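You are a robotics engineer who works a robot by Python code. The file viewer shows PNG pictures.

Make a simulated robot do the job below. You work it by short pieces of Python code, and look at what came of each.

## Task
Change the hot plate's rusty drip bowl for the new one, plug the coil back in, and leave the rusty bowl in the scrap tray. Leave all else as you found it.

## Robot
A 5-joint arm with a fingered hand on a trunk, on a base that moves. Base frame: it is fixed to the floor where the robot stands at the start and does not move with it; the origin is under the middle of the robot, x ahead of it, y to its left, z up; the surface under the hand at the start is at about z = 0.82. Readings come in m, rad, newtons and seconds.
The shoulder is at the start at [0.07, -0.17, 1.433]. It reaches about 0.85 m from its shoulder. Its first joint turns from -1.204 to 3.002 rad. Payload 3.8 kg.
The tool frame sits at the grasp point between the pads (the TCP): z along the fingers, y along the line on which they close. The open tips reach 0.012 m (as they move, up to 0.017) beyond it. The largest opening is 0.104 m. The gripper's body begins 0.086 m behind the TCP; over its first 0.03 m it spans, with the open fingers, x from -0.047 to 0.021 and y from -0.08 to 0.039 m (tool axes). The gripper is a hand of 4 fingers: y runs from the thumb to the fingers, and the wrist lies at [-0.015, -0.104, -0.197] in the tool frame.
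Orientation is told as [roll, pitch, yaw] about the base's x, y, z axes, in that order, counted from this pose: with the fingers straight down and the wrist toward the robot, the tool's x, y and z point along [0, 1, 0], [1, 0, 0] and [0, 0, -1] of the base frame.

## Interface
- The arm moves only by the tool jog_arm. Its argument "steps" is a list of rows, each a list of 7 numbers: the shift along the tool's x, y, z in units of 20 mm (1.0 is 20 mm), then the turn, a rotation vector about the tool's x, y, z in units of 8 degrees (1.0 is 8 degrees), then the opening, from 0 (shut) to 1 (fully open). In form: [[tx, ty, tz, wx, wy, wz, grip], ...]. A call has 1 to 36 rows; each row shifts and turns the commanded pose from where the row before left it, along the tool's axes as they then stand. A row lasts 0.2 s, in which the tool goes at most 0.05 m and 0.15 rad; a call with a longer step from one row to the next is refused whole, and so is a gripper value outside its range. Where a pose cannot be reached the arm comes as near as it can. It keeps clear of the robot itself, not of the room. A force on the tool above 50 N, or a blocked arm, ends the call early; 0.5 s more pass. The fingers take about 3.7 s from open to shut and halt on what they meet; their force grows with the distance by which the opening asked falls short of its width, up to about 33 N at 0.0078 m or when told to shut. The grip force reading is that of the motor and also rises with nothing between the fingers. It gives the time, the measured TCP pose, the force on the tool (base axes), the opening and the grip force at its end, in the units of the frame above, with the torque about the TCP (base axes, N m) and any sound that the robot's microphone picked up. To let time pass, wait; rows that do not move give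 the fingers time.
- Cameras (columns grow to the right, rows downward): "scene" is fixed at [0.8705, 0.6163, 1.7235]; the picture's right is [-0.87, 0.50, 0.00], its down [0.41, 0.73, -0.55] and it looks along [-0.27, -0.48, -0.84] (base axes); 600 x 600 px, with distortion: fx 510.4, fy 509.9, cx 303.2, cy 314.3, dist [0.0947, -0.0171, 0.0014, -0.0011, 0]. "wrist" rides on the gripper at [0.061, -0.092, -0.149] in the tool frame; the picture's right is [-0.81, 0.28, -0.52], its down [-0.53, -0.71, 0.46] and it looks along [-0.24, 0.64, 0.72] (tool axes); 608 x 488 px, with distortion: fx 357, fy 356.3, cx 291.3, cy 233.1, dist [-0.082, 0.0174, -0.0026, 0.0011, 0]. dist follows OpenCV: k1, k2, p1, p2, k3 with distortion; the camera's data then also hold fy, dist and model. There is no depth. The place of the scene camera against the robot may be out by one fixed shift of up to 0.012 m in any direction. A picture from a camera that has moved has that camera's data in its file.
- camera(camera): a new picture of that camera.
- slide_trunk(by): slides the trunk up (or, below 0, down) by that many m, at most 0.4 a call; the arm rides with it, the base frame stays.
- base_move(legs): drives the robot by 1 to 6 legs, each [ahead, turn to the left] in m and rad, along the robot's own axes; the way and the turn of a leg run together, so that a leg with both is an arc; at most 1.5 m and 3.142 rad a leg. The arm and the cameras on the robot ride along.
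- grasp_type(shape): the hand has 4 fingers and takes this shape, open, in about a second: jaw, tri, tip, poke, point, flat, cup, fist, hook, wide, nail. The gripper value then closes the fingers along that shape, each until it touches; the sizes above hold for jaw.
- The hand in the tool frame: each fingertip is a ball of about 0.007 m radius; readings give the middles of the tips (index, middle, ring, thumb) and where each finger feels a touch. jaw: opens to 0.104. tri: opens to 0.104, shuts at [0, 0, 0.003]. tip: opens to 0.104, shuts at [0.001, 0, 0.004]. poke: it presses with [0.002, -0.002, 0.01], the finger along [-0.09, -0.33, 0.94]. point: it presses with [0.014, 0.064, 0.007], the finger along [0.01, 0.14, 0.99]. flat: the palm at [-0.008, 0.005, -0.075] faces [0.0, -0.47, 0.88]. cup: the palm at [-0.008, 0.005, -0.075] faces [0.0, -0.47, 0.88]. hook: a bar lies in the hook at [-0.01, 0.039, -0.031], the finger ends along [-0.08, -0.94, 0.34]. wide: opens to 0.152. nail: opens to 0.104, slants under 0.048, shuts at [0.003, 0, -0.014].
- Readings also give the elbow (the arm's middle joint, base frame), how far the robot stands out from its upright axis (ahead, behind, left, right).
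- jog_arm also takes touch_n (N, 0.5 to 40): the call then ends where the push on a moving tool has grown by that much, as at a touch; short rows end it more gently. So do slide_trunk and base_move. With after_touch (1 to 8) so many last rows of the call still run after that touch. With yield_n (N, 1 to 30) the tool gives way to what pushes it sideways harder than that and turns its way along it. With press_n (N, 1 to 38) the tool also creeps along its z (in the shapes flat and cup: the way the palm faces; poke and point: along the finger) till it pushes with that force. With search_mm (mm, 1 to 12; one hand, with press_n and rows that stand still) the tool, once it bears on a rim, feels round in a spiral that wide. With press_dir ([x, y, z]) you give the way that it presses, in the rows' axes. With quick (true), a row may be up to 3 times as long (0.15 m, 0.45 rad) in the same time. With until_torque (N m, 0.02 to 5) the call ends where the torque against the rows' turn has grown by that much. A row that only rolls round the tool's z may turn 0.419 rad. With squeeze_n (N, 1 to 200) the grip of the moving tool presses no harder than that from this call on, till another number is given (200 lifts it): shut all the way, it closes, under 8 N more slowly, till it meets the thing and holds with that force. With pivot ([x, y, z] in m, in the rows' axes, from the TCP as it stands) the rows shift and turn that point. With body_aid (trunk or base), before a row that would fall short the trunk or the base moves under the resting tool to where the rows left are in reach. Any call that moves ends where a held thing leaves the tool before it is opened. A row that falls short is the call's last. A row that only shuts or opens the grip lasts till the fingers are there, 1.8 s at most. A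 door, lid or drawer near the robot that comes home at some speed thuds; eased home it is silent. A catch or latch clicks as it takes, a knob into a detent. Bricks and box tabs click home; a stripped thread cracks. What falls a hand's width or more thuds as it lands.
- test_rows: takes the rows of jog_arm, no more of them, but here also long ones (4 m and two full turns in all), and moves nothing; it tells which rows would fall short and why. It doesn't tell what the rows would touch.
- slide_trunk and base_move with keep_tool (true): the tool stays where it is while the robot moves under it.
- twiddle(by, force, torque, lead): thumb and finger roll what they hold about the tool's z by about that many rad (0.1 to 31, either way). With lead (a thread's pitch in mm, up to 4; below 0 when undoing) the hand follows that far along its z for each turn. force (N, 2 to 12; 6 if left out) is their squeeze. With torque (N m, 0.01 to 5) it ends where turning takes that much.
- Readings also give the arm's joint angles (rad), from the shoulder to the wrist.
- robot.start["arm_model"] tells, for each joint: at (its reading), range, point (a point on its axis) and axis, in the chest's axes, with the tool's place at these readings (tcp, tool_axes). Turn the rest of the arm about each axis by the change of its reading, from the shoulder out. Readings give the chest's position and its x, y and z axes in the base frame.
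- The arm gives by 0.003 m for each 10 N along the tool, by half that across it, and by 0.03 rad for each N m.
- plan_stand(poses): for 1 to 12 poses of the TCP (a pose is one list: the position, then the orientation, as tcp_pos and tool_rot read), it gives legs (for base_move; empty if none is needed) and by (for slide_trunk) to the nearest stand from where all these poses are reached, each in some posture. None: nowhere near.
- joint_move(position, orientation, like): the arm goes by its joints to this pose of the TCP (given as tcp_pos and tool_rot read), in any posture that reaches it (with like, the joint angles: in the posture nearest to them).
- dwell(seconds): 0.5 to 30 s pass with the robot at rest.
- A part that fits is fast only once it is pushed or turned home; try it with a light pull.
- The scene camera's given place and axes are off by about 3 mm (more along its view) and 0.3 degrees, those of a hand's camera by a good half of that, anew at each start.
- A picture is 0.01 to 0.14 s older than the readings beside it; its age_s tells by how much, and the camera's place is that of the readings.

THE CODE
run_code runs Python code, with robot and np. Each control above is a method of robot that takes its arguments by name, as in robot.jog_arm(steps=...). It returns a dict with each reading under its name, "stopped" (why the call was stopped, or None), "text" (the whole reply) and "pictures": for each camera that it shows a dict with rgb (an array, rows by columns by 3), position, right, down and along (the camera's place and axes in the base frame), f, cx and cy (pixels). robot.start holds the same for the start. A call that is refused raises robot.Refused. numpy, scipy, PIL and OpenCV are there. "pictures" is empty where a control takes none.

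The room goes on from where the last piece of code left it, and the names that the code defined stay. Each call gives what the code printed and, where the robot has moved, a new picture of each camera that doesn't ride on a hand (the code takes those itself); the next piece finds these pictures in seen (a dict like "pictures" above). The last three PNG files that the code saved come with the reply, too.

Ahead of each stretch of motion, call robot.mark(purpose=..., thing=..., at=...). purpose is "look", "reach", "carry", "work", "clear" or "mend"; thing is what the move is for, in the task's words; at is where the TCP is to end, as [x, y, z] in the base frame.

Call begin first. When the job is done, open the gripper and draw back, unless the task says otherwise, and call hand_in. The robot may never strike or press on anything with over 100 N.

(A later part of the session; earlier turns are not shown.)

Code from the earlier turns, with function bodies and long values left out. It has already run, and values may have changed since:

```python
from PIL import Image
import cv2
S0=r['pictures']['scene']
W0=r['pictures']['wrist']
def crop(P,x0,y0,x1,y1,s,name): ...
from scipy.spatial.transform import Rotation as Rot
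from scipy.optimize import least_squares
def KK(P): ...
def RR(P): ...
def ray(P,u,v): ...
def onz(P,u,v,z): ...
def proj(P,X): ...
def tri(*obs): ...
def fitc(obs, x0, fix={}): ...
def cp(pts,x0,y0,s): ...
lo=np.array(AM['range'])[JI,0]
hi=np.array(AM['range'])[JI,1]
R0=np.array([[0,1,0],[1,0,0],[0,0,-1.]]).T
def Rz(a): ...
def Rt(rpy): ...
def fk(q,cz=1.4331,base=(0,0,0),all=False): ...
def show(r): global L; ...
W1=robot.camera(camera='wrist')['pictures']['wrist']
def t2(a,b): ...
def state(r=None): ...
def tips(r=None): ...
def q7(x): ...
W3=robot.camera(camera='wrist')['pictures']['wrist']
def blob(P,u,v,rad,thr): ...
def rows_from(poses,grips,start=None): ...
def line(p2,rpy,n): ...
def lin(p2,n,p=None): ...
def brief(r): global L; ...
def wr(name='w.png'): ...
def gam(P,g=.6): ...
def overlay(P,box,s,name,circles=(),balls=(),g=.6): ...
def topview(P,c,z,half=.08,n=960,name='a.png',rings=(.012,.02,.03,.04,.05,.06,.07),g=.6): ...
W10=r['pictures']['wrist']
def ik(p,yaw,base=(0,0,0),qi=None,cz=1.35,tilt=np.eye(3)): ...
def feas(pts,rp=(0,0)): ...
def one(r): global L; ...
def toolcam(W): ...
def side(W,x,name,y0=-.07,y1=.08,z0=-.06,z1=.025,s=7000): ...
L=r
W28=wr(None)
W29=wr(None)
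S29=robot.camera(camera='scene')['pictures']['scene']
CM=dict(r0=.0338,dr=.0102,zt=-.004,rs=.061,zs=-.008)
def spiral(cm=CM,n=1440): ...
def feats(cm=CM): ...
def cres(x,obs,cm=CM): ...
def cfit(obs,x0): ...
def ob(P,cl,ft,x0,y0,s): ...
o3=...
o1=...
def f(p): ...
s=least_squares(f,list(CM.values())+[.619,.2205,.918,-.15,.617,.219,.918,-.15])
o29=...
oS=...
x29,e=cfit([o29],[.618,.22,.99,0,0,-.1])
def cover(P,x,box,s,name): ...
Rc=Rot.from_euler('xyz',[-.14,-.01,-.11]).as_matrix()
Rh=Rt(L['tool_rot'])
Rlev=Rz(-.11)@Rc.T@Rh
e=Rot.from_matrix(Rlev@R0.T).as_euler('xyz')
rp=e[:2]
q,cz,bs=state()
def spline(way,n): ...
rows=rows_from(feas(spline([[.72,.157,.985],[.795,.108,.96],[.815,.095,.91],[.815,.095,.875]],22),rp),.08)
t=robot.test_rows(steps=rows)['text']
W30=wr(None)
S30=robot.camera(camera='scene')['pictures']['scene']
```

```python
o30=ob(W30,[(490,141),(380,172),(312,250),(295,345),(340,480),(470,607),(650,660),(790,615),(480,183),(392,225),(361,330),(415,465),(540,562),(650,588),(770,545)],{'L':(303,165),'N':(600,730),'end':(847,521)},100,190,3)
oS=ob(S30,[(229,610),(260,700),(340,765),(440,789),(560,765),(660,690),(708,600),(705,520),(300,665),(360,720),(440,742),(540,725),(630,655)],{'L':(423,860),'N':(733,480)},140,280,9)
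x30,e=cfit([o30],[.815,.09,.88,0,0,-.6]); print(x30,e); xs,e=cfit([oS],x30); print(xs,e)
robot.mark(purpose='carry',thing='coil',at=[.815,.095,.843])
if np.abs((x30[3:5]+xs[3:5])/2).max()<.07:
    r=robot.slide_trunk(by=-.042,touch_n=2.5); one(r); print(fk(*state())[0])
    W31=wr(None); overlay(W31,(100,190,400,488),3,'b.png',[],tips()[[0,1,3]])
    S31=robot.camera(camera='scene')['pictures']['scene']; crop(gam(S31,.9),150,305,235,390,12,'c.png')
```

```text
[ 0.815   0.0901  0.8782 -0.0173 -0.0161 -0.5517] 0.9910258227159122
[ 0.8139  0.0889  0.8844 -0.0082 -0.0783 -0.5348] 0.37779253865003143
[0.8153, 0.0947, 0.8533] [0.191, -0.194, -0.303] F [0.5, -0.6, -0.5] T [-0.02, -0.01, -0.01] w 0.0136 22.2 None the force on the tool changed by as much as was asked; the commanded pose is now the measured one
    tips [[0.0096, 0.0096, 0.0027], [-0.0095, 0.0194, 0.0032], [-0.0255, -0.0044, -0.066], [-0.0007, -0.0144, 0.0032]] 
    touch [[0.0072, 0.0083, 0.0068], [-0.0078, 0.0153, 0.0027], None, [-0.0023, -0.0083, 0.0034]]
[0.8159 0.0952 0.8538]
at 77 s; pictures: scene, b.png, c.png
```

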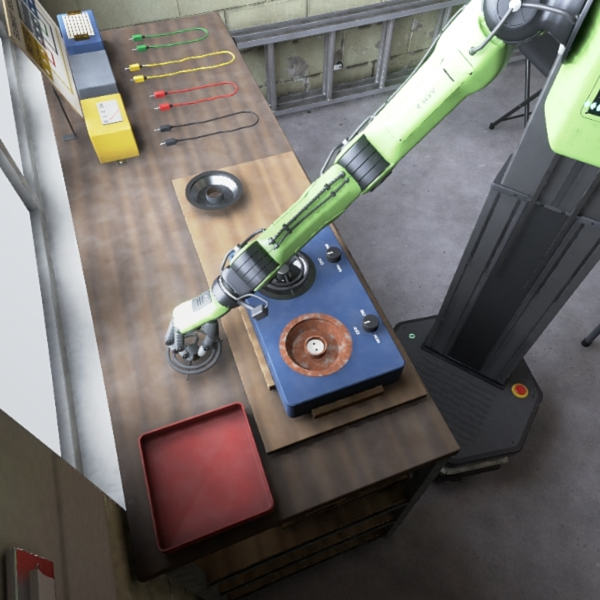

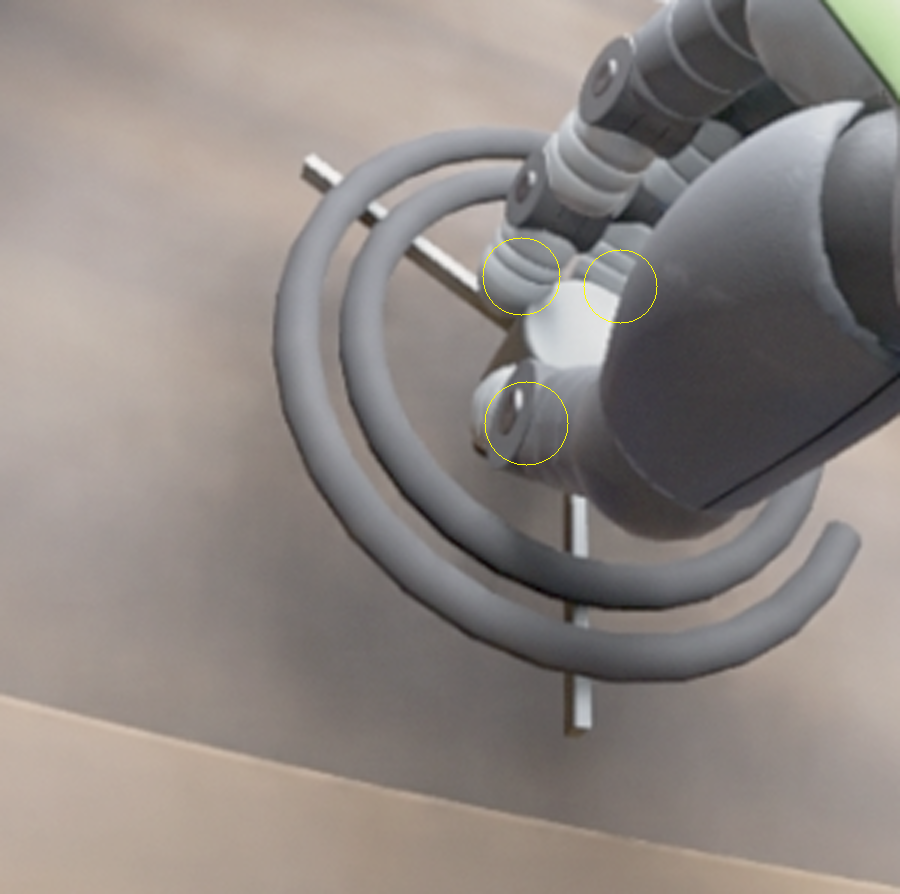

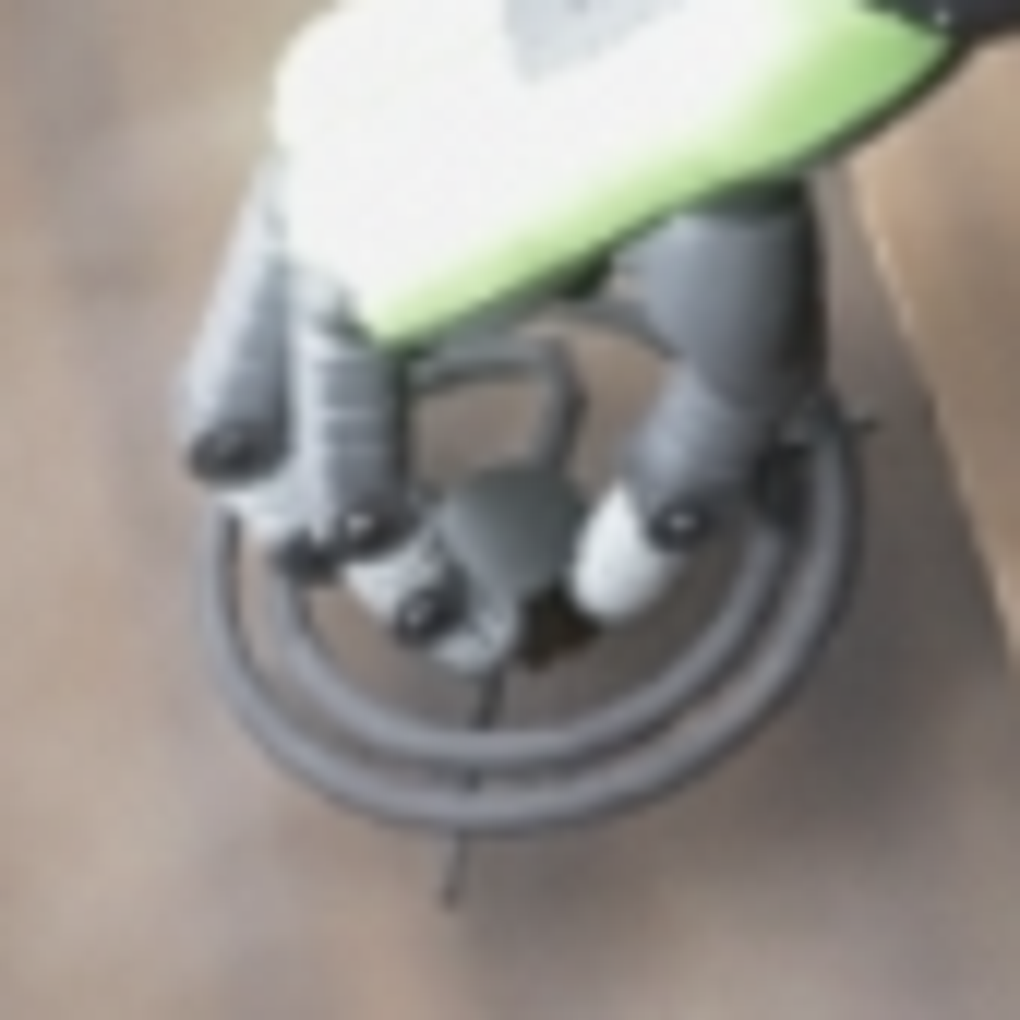

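```python
crop(gam(S30,.7),182,340,206,364,30,'a.png'); crop(gam(S31,.6),184,344,208,368,30,'b.png')
crop(gam(W30,.8),245,310,285,355,20,'c.png')
# board edge and table edge lines from two cameras
def plane(P,a,b):
    n=np.cross(ray(P,*a),ray(P,*b)); n/=np.linalg.norm(n); return n,n@P['position']
def hit(P,a,pl):
    d=ray(P,*a); return P['position']+d*(pl[1]-pl[0]@P['position'])/(pl[0]@d)
pl=plane(S0,(172,180),(267,452))
for P,a in [(W30,(0,741)),(W30,(700,890)),(W31,(0,696)),(W31,(900,887))]: print('board edge',hit(P,cp([a],100,190,3)[0],pl))
pl=plane(S0,(459,449),(218,12))
for a in [(0,255),(170,388),(300,478)]: print('table edge',hit(W0,a,pl))
print('cable',tri((S0,258,119),(W0,331,448)))
```

```text
board edge [0.7549 0.1672 0.8456]
board edge [0.739  0.0653 0.8458]
board edge [0.7548 0.167  0.844 ]
board edge [0.7354 0.0432 0.8452]
table edge [ 0.3748 -0.1598  0.8234]
table edge [ 0.3428 -0.3497  0.8196]
table edge [ 0.317  -0.5101  0.8193]
cable (array([ 0.3569, -0.5435,  0.8098]), [array([-0.7, -0.8]), array([-2.5,  0.6])])
at 77 s; pictures: a.png, b.png, c.png
```

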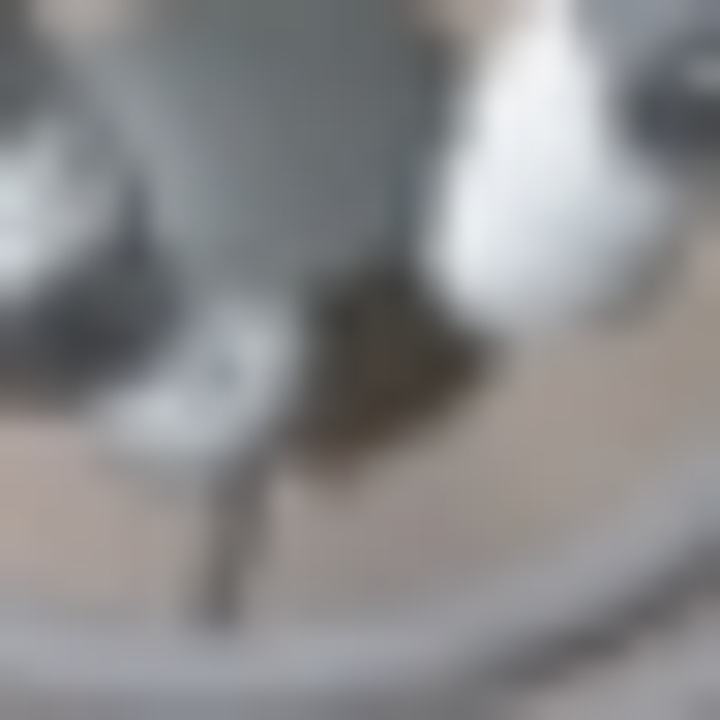

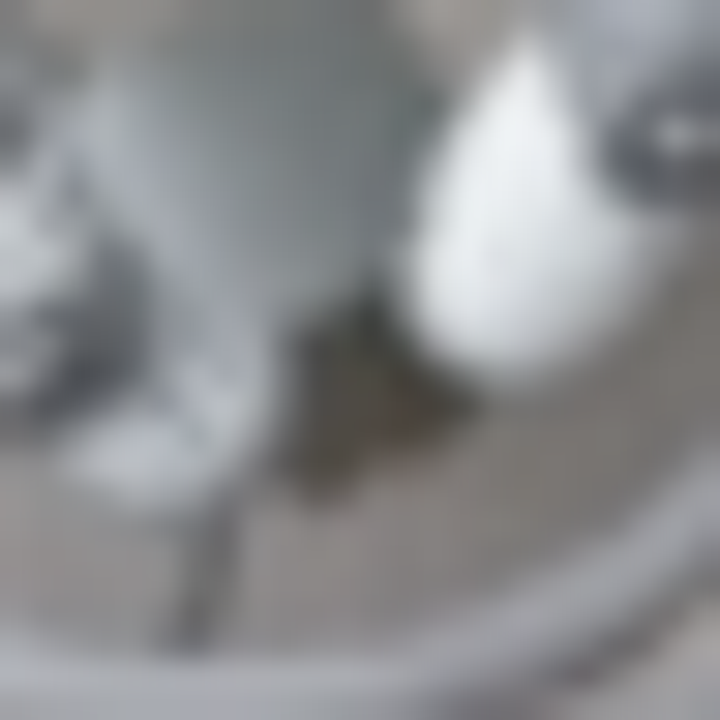

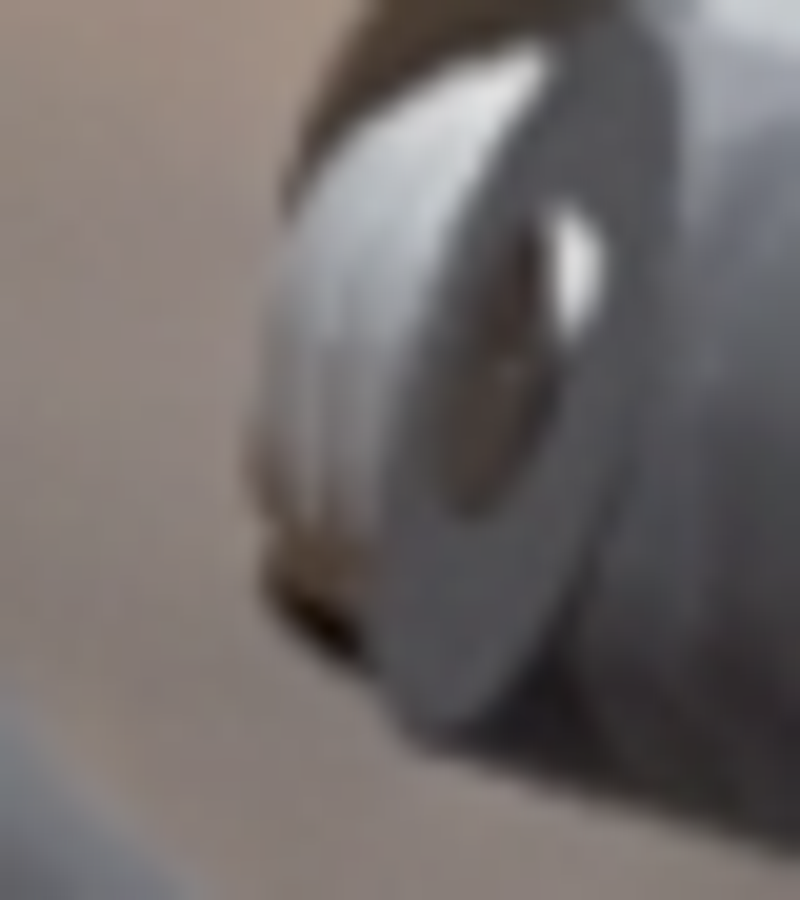

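```python
def E(a): return Rot.from_euler('xyz',a).as_matrix()
def rel_from(xc,r=None):
    r=r or L; Rc=E(xc[3:6]); return Rc.T@(np.array(r['tcp_pos'])-xc[:3]),Rc.T@Rt(r['tool_rot'])
def ikb(p,rp,yaw,rel,base,qi,cz,piv=np.zeros(3),off=np.zeros(3)):
    # body point piv at p, body roll/pitch rp, yaw free
    def pose(y):
        Rc=E([rp[0],rp[1],y]); return p+Rc@(rel[0]-piv),Rc@rel[1]
    def res(x):
        P,R=fk(x[:5],cz,base); a,b=pose(x[5])
        return np.r_[P+off-a,.3*Rot.from_matrix(R@b.T).as_rotvec()]
    s=least_squares(res,np.r_[np.clip(qi,lo+1e-3,hi-1e-3),yaw],bounds=(np.r_[lo,-4],np.r_[hi,4]))
    return s.x,np.linalg.norm(s.fun),pose(s.x[5])
def feasb(seq,yaw,rel,piv=np.zeros(3)):
    q,cz,bs=state(); off=np.array(L['tcp_pos'])-fk(q,cz,bs)[0]; x=np.r_[q,yaw]; out=[]
    for p,rp_ in seq:
        x,e,ps=ikb(np.array(p),rp_,x[5],rel,bs,x[:5],cz,piv,off); assert e<1e-3,(p,x,e); out.append(ps)
    print('body yaw %.3f -> %.3f'%(yaw,x[5]),'q',x[:5].round(2)); return out
o31=ob(W31,[(490,142),(380,174),(312,252),(295,345),(340,480),(470,607),(650,660),(790,617),(480,184),(392,226),(362,330),(415,465),(540,562),(650,588),(770,547)],{'L':(312,157),'N':(583,727),'end':(846,530)},100,190,3)
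x31,e=cfit([o31],x30); print(x31,e)
rel31=rel_from(x31); piv=np.array([0,0,-.035]); pt=x31[:3]+E(x31[3:])@piv
robot.mark(purpose='carry',thing='coil',at=[.817,.094,.853])
seq=[(pt,(x31[3]*(1-t),x31[4]+(.07-x31[4])*t)) for t in (.33,.66,1)]
r=robot.jog_arm(steps=rows_from(feasb(seq,x31[5],rel31,piv),.08)+[[0,0,0,0,0,0,.08]]*2); one(r)
robot.mark(purpose='clear',thing='coil',at=[.817,.094,.853])
r=robot.jog_arm(steps=[[0,0,0,0,0,0,.24]]*3); one(r)
W32=wr(None); overlay(W32,(100,190,400,488),3,'b.png',[],tips()[[0,1,3]])
S32=robot.camera(camera='scene')['pictures']['scene']; crop(gam(S32,.9),150,305,235,390,12,'c.png')
```

```text
[ 0.8153  0.0893  0.8574 -0.0244 -0.0178 -0.5962] 0.9695393248181539
body yaw -0.596 -> -0.737 q [ 0.26  0.49  1.14 -0.78  1.03]
[0.8176, 0.0921, 0.8559] [0.24, -0.118, -0.451] F [0.1, -0.41, -1.41] T [0.03, -0.03, 0.01] w 0.014 24.9 None None
    tips [[0.0088, 0.0085, 0.0029], [-0.0066, 0.0197, 0.0045], [-0.0255, -0.0044, -0.066], [-0.0013, -0.0136, 0.0015]] 
    touch [[0.0057, 0.0075, 0.0044], [-0.007, 0.017, 0.0024], None, [-0.0024, -0.0087, 0.0033]]
[0.8177, 0.0918, 0.8559] [0.24, -0.118, -0.451] F [0.19, 0.04, -0.16] T [0.01, 0.04, -0.02] w 0.0259 0.0 None None
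    tips [[0.0091, 0.0151, 0.003], [-0.0072, 0.0219, 0.0041], [-0.0255, -0.0044, -0.066], [-0.0009, -0.0189, 0.0018]] 
    touch None
at 80 s; pictures: scene, b.png, c.png
```

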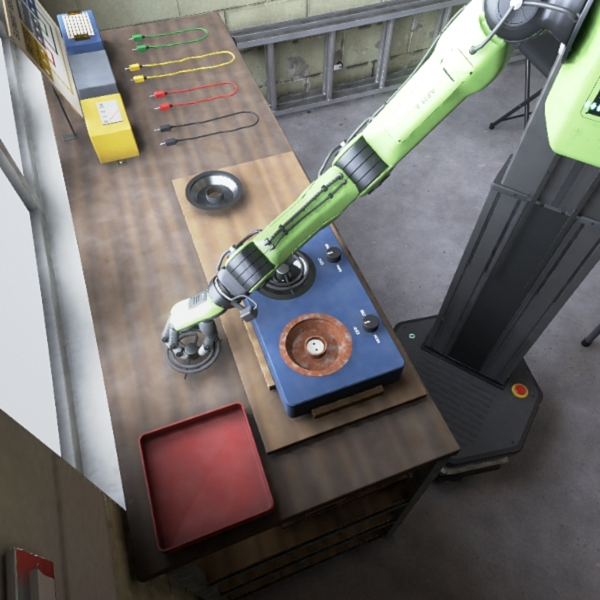

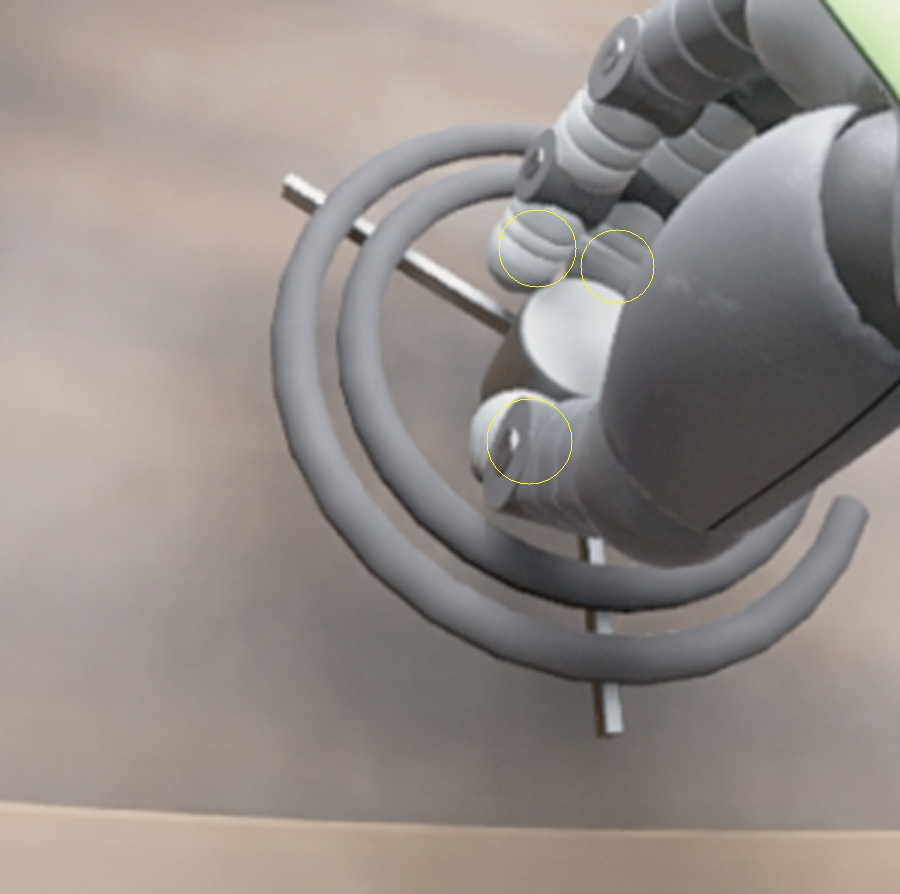

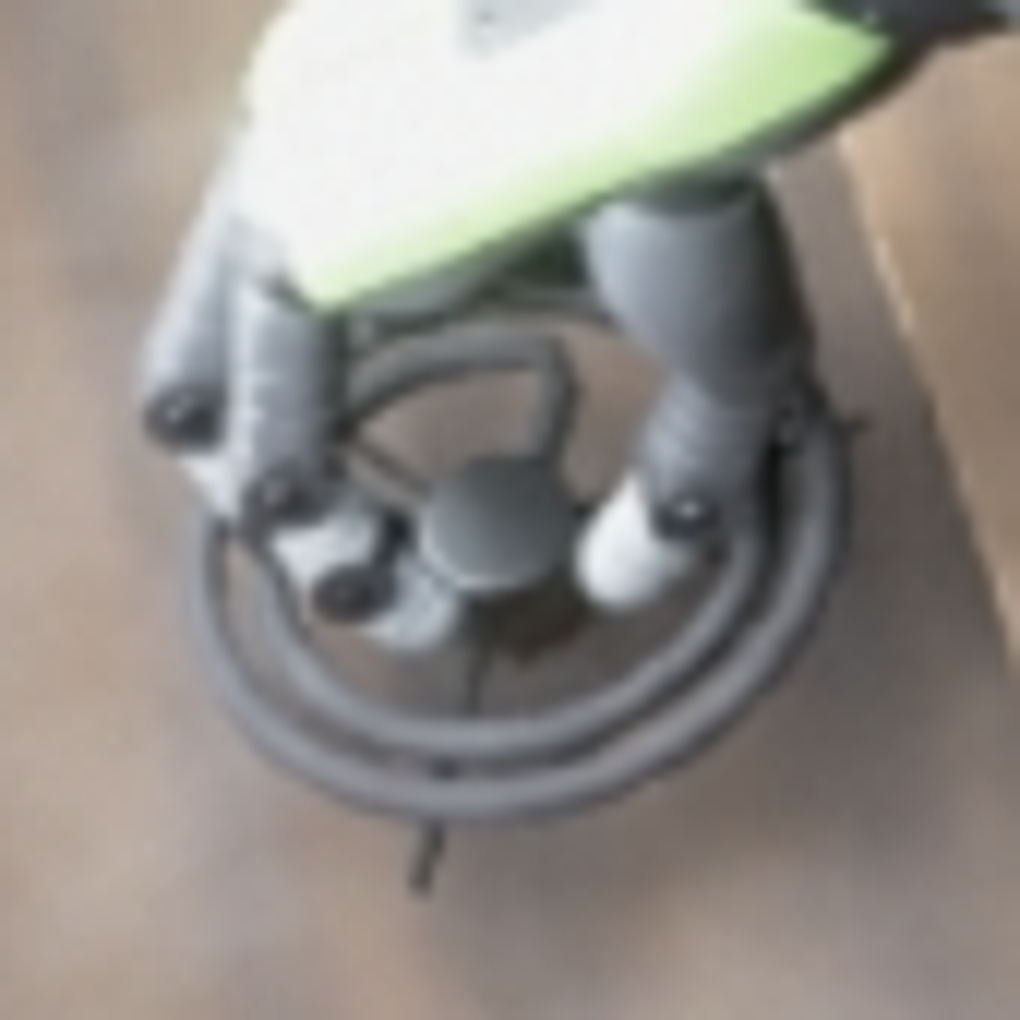

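```python
import time; time.sleep(1)
W33=wr(None); print(np.abs(W33['rgb'].astype(int)-W32['rgb']).mean())
overlay(W33,(100,190,400,488),3,'b.png',[],tips()[[0,1,3]])
o33=ob(W33,[(490,138),(380,170),(310,250),(294,345),(338,480),(470,608),(650,661),(790,615),(480,180),(390,224),(360,330),(412,465),(540,564),(650,589),(770,543)],{'L':(291,177),'N':(616,732),'end':(852,504)},100,190,3)
x33,e=cfit([o33],x31); print(x33,e)
S33=robot.camera(camera='scene')['pictures']['scene']; crop(gam(S33,.9),270,300,362,385,11,'c.png')
crop(gam(W29,.8),110,265,320,485,5,'a.png')
```

```text
1.2378026585418465
[ 0.817   0.0873  0.8586  0.0075  0.0407 -0.6346] 1.2657629083088096
at 80 s; pictures: b.png, c.png, a.png
```

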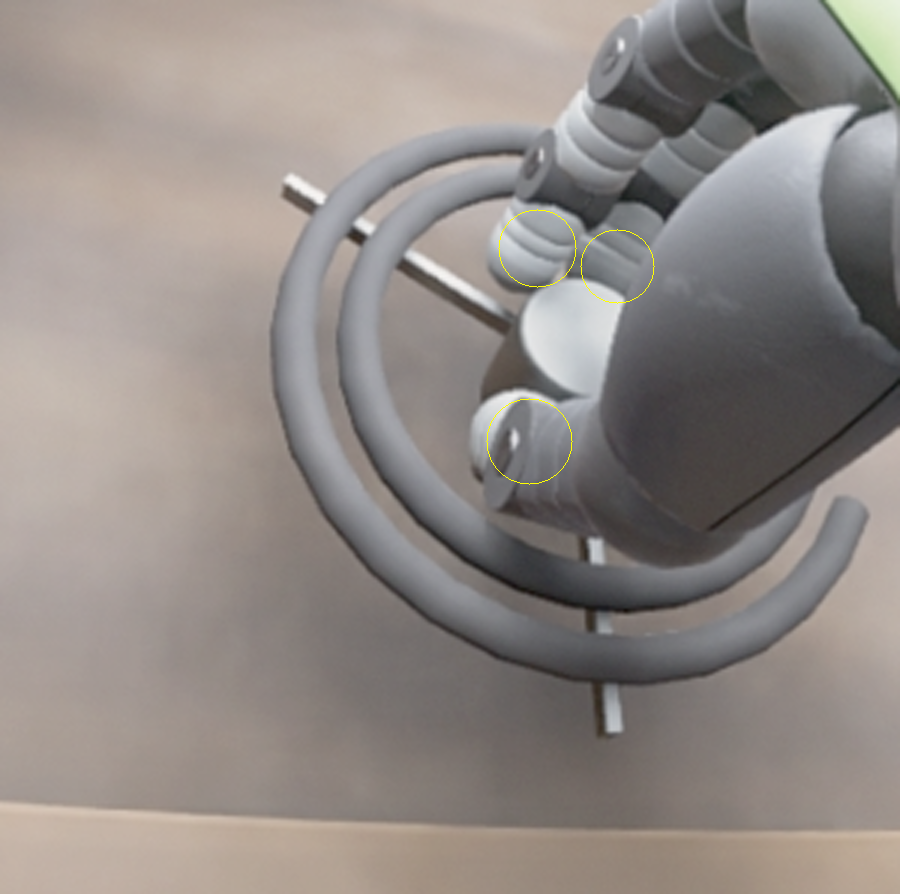

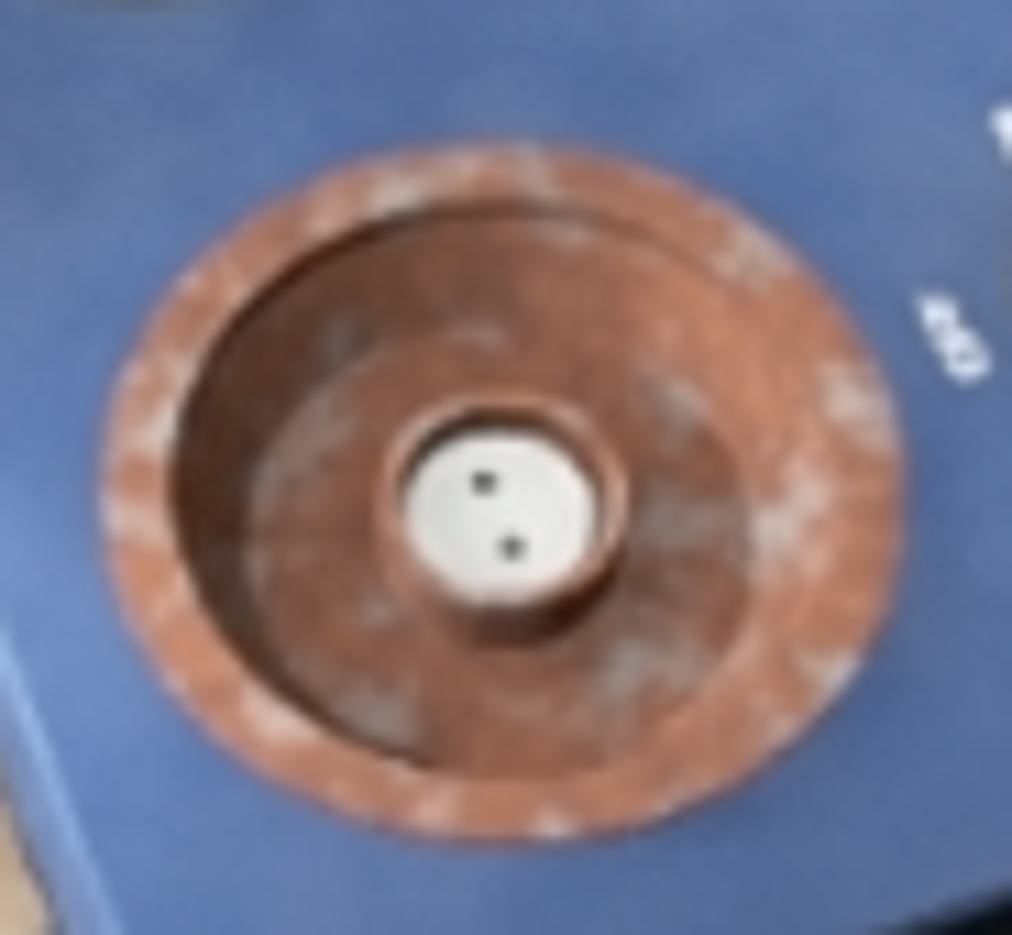

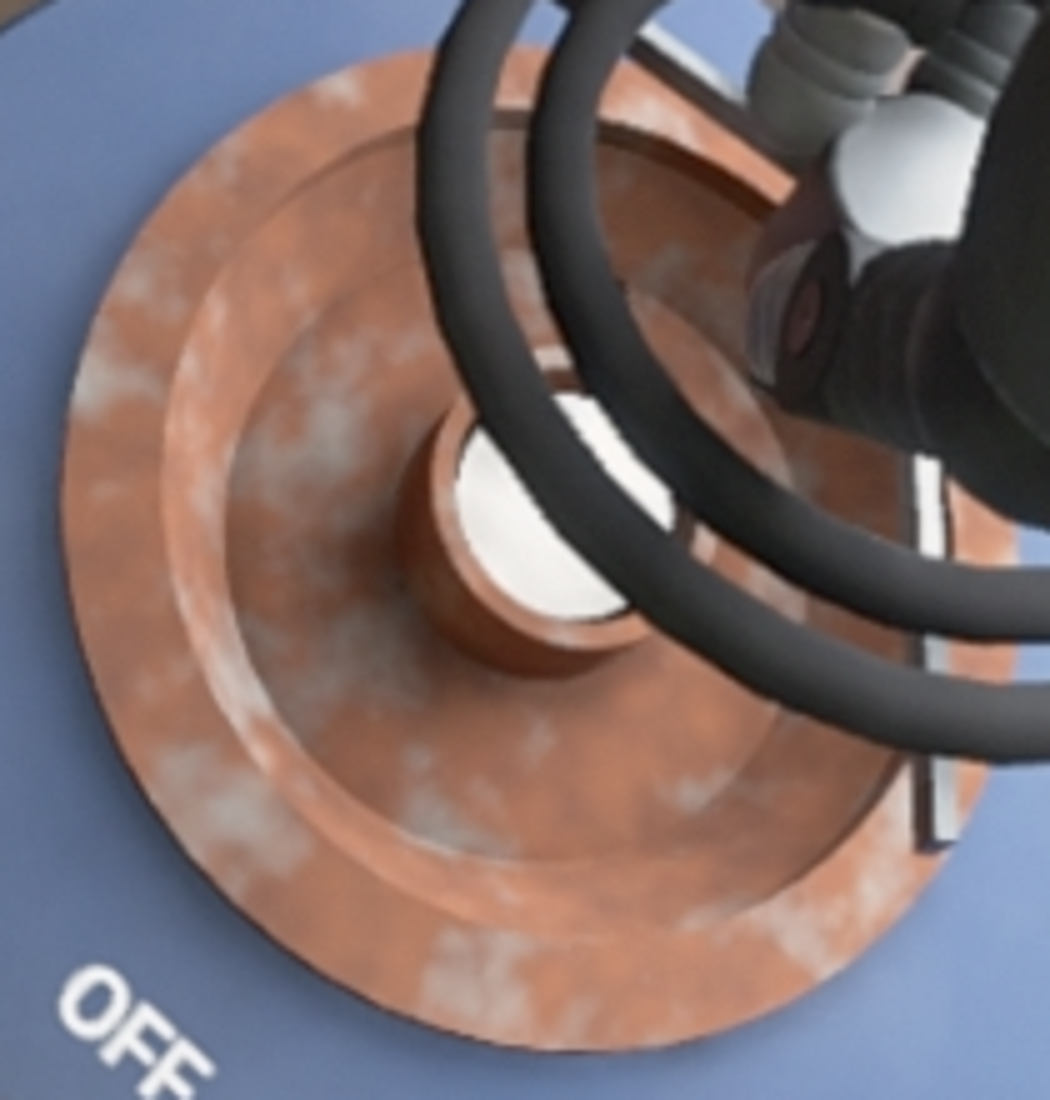

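```python
G33=L
robot.mark(purpose='clear',thing='coil',at=[.818,.092,.89])
r=robot.slide_trunk(by=.035,touch_n=5); one(r)
time.sleep(.5)
W34=wr(None); overlay(W34,(100,190,400,488),3,'b.png',[],tips()[[0,1,3]])
S34=robot.camera(camera='scene')['pictures']['scene']; crop(gam(S34,.9),150,305,235,390,12,'c.png')
ctW=cp([(430,480),(440,420),(465,385),(555,342),(720,530),(640,640),(580,652),(510,625),(450,560)],110,265,5)
cbW=cp([(396,520),(410,580),(460,645),(530,678),(590,668)],110,265,5)
flW=cp([(226,520),(250,400),(320,305),(400,262),(720,350),(790,480),(805,610),(770,715),(680,820),(560,865),(430,845),(310,740),(245,620)],110,265,5)
fiW=cp([(163,500),(195,340),(270,215),(400,128),(520,108),(680,145),(780,205),(880,780),(790,885),(600,945),(420,900),(270,770),(185,620)],110,265,5)
foW=cp([(62,500),(95,300),(200,140),(340,66),(440,46),(100,700),(220,890),(400,1020),(600,1052),(800,990),(930,870),(1015,650)],110,265,5)
print('outer',fitc([(W29,foW)],[.6,.2,.9,.06],{'z':.905}),'inner',fitc([(W29,fiW)],[.6,.2,.9,.06],{'z':.905}))
for z in (.9,.897,.894): print('collar top',fitc([(W29,ctW)],[.62,.22,.9,.02],{'z':z}))
for z in (.885,.882,.879): print('foot',fitc([(W29,cbW)],[.62,.22,.9,.02],{'z':z,'r':.0205})[0],'floor',fitc([(W29,flW)],[.62,.22,.9,.04],{'z':z})[0])
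```

```text
[0.8174, 0.0927, 0.8896] [0.24, -0.118, -0.451] F [0.1, 0.7, 0.1] T [0.03, -0.01, 0.0] w 0.0255 0.1 None None
    tips [[0.0087, 0.0184, 0.0036], [-0.0084, 0.0184, 0.0029], [-0.0244, -0.0071, -0.0556], [-0.0001, -0.0207, 0.0026]] 
    touch None
outer (array([0.6168, 0.2211, 0.905 , 0.0675]), np.float64(0.7245742217242889)) inner (array([0.6167, 0.2206, 0.905 , 0.0558]), np.float64(0.7354171269986767))
collar top (array([0.6163, 0.2207, 0.9   , 0.0212]), np.float64(0.21784747284139222))
collar top (array([0.618 , 0.2202, 0.897 , 0.0215]), np.float64(0.21784747284139597))
collar top (array([0.6197, 0.2197, 0.894 , 0.0218]), np.float64(0.21784747284138065))
foot [0.6164 0.2207 0.885  0.0205] floor [0.6163 0.221  0.885  0.0432]
foot [0.6176 0.2202 0.882  0.0205] floor [0.6179 0.2205 0.882  0.0437]
foot [0.6189 0.2197 0.879  0.0205] floor [0.6195 0.22   0.879  0.0443]
at 83 s; pictures: scene, b.png, c.png
```

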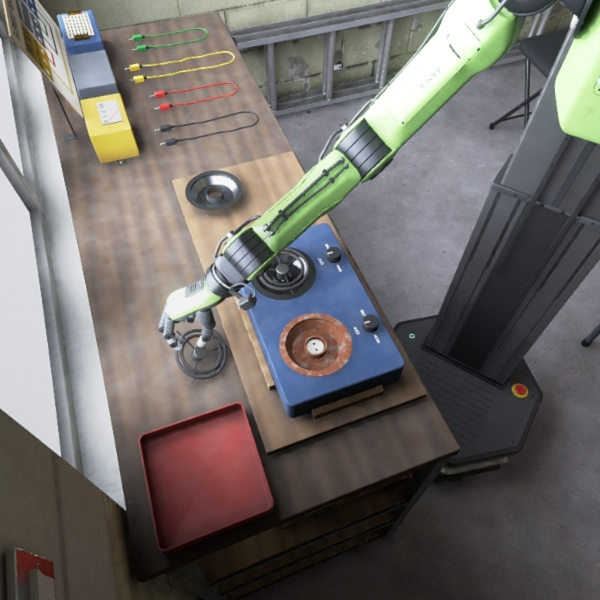

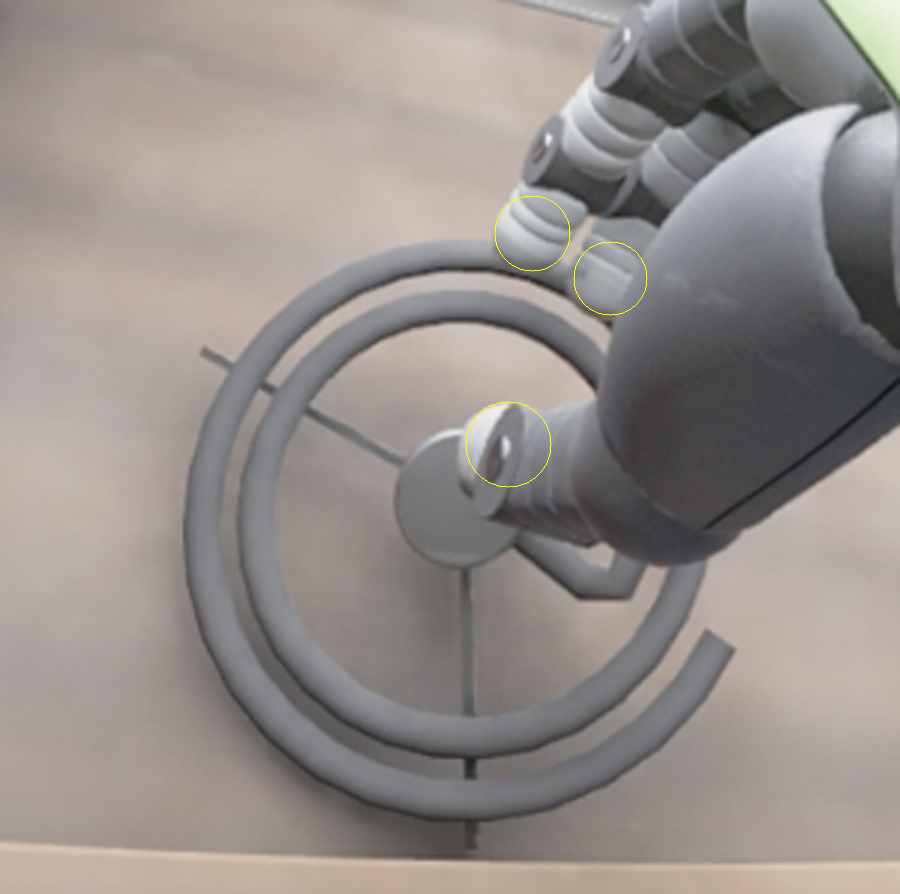

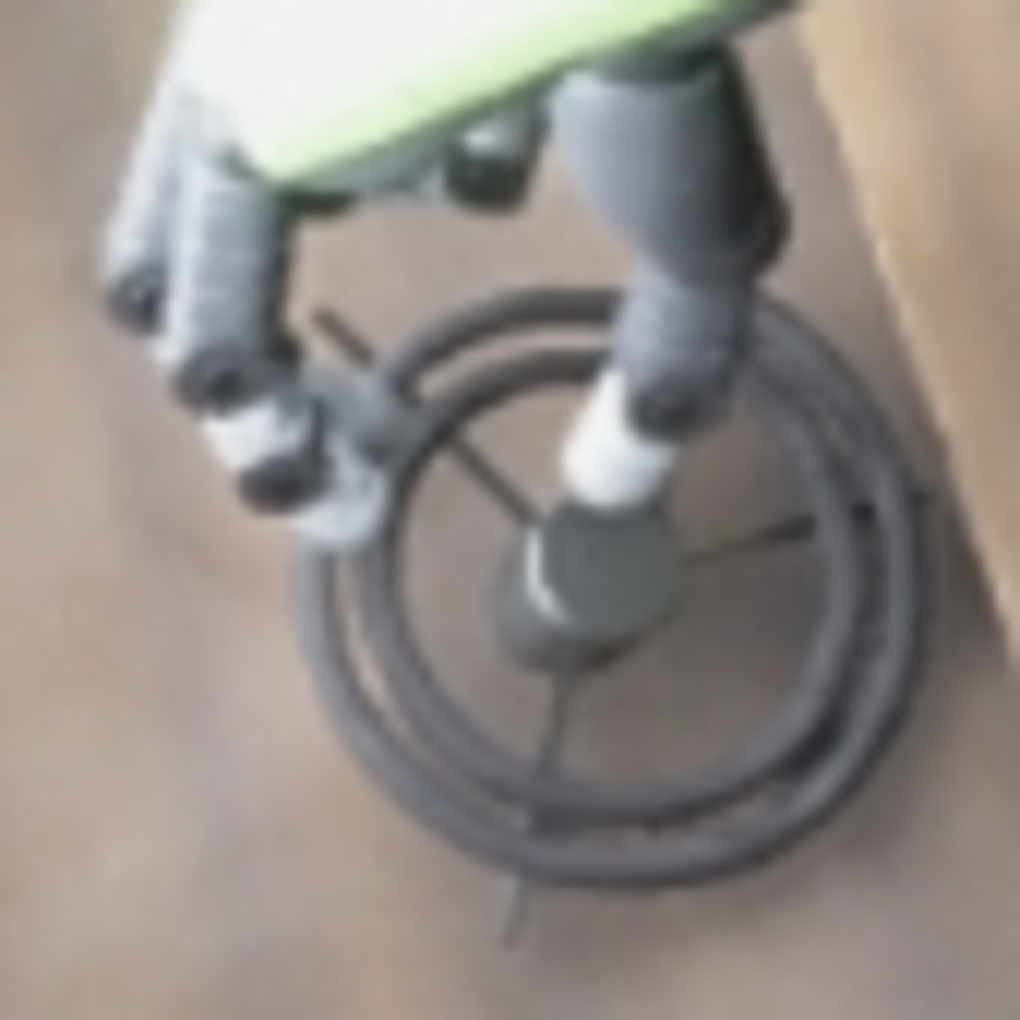

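```python
o34=ob(W34,[(450,255),(330,287),(240,380),(203,520),(230,660),(330,765),(470,800),(610,767),(690,700),(450,306),(350,338),(280,420),(257,520),(285,635),(370,715),(470,738),(580,712),(660,640),(550,335)],{'L':(203,350),'N':(471,846),'end':(720,640)},100,190,3)
x34,e=cfit([o34],[.805,.095,.855,0,-.4,-.63]); print(x34,e)
robot.mark(purpose='reach',thing='rusty bowl',at=[.6153,.2203,.898])
ps=feas(spline([[.80,.103,.935],[.72,.155,.962],[.635,.208,.955],[.6153,.2203,.935]],20),(0,-.03))
rows=rows_from(ps,np.r_[np.linspace(.28,.44,5),[.44]*15])
t=robot.test_rows(steps=rows)['text']; print(t)
if t.startswith('every'):
    r=robot.jog_arm(steps=rows,squeeze_n=200); one(r)
W35=wr(None); overlay(W35,(130,210,360,480),4,'a.png',[(.6166,.2207,.9,.0212),(.6166,.2207,.905,.0675)],tips()[[0,1,3]])
S35=robot.camera(camera='scene')['pictures']['scene']; crop(gam(S35,.9),160,315,245,395,12,'c.png')
```

```text
[ 0.8028  0.1008  0.8531 -0.1424 -0.5721 -0.5585] 0.8257015692468436
yaw -0.451 -> 0.167 q [-0.11  0.27  1.99 -1.25  0.44]
every row is in reach
fingertips at the last pose, as now bent (base frame): [[0.632, 0.232, 0.932], [0.635, 0.215, 0.933], [0.61, 0.194, 0.992], [0.594, 0.217, 0.932]]
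[0.6152, 0.2183, 0.9349] [-0.001, -0.028, 0.168] F [0.8, 0.2, -0.2] T [-0.01, -0.01, 0.04] w 0.0447 0.1 None None
    tips [[0.0083, 0.0292, 0.0034], [-0.0089, 0.0304, 0.0039], [-0.0244, -0.0071, -0.0556], [0.0001, -0.0305, 0.003]] 
    touch None
at 87 s; pictures: scene, a.png, c.png
```

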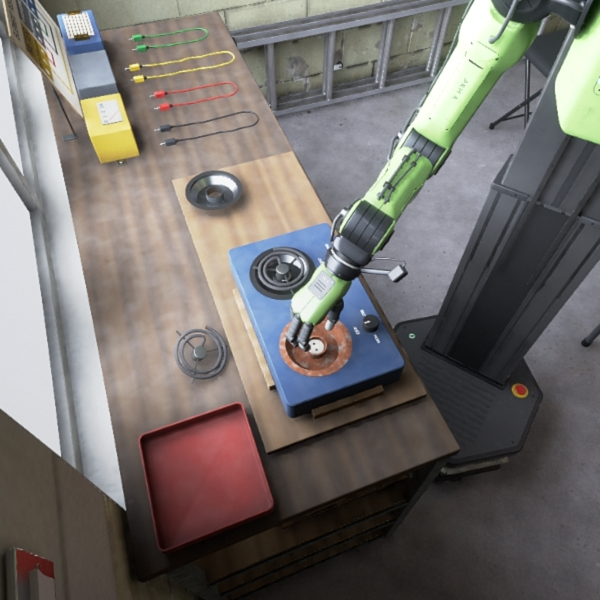

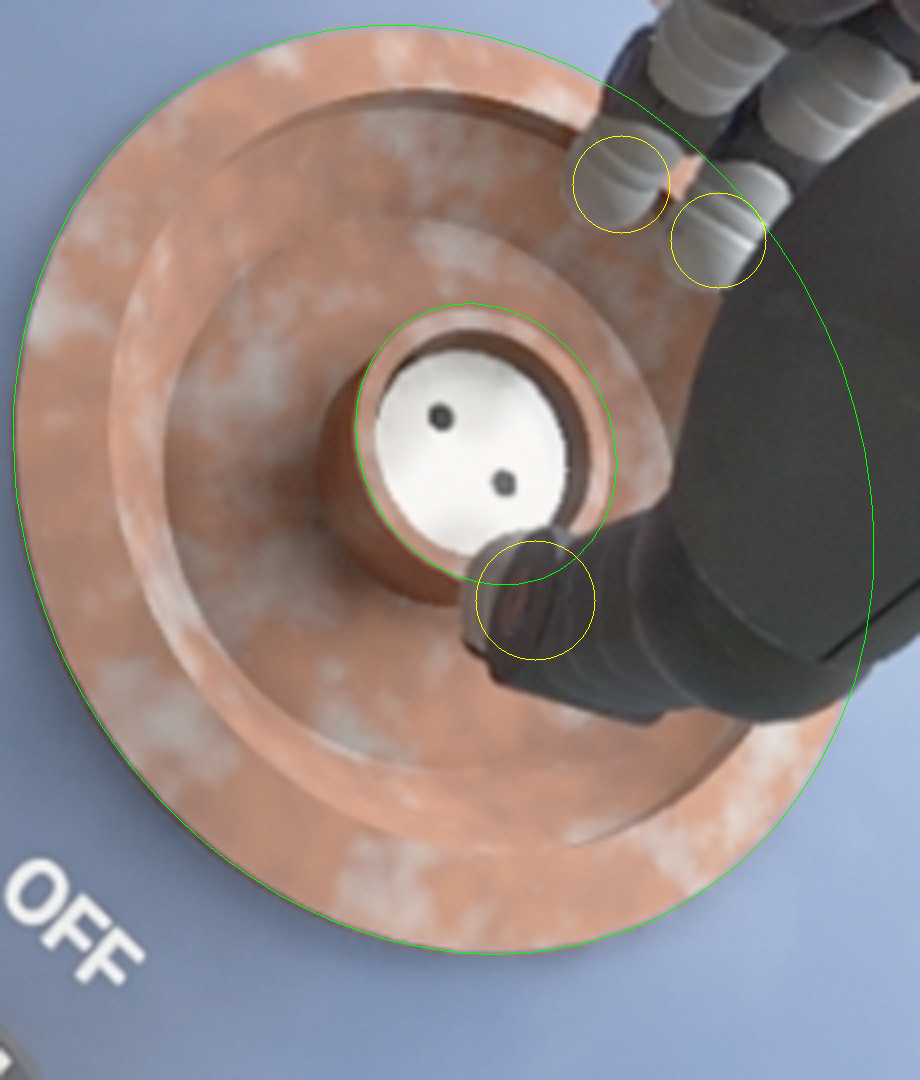

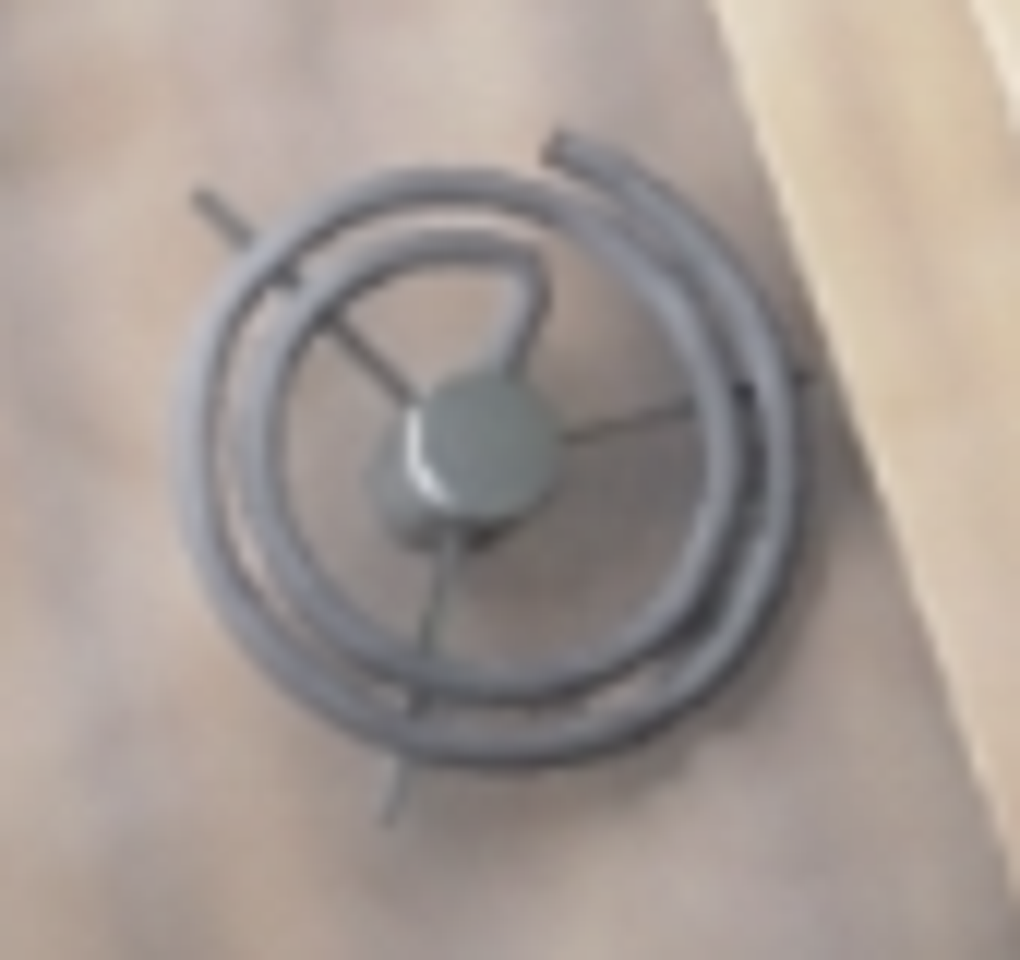

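```python
robot.mark(purpose='reach',thing='rusty bowl',at=[.6153,.2203,.898])
p=np.array(L['tcp_pos'])
r=robot.jog_arm(steps=rows_from(feas(lin(p+[0,.0017,-.004],1),(0,-.03)),.44)); L=r
r=robot.slide_trunk(by=float(.897-L['tcp_pos'][2]),touch_n=3); one(r); print(fk(*state())[0])
if L['tcp_pos'][2]<.9005:
    r=robot.jog_arm(steps=[[0,0,0,0,0,0,.25]],squeeze_n=18); one(r); print(tips())
G36=L
W36=wr(None); overlay(W36,(130,180,390,470),3,'a.png',[(.6166,.2207,.9,.0212)],tips()[[0,1,3]])
S=robot.camera(camera='scene')['pictures']['scene']; crop(gam(S),270,290,362,385,10,'b.png')
```

```text
yaw 0.168 -> 0.174 q [-0.12  0.27  1.98 -1.23  0.43]
[0.6156, 0.2207, 0.8981] [0.002, -0.035, 0.171] F [-0.4, -0.1, 0.4] T [0.01, 0.02, -0.04] w 0.0448 0.0 None None
    tips [[0.0083, 0.0292, 0.0034], [-0.0089, 0.0304, 0.0039], [-0.0244, -0.0071, -0.0556], [0.0001, -0.0305, 0.003]] 
    touch [None, None, None, [0.0039, -0.0337, 0.0128]]
[0.6154 0.22   0.8979]
[0.6155, 0.2209, 0.8979] [0.002, -0.032, 0.172] F [0.21, 0.13, 0.43] T [0.01, -0.02, -0.03] w 0.0349 17.7 None None
    tips [[0.0098, 0.0233, 0.0042], [-0.0084, 0.0252, 0.0042], [-0.0244, -0.0065, -0.0608], [0.0002, -0.0233, 0.0035]] 
    touch [[0.0061, 0.0204, 0.0036], [-0.0083, 0.0207, 0.0036], None, [0.0008, -0.0196, 0.0031]]
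[[0.6369 0.2346 0.8945]
 [0.6419 0.217  0.8945]
 [0.6114 0.1953 0.9584]
 [0.5926 0.2171 0.8937]]
at 92 s; pictures: scene, a.png, b.png
```

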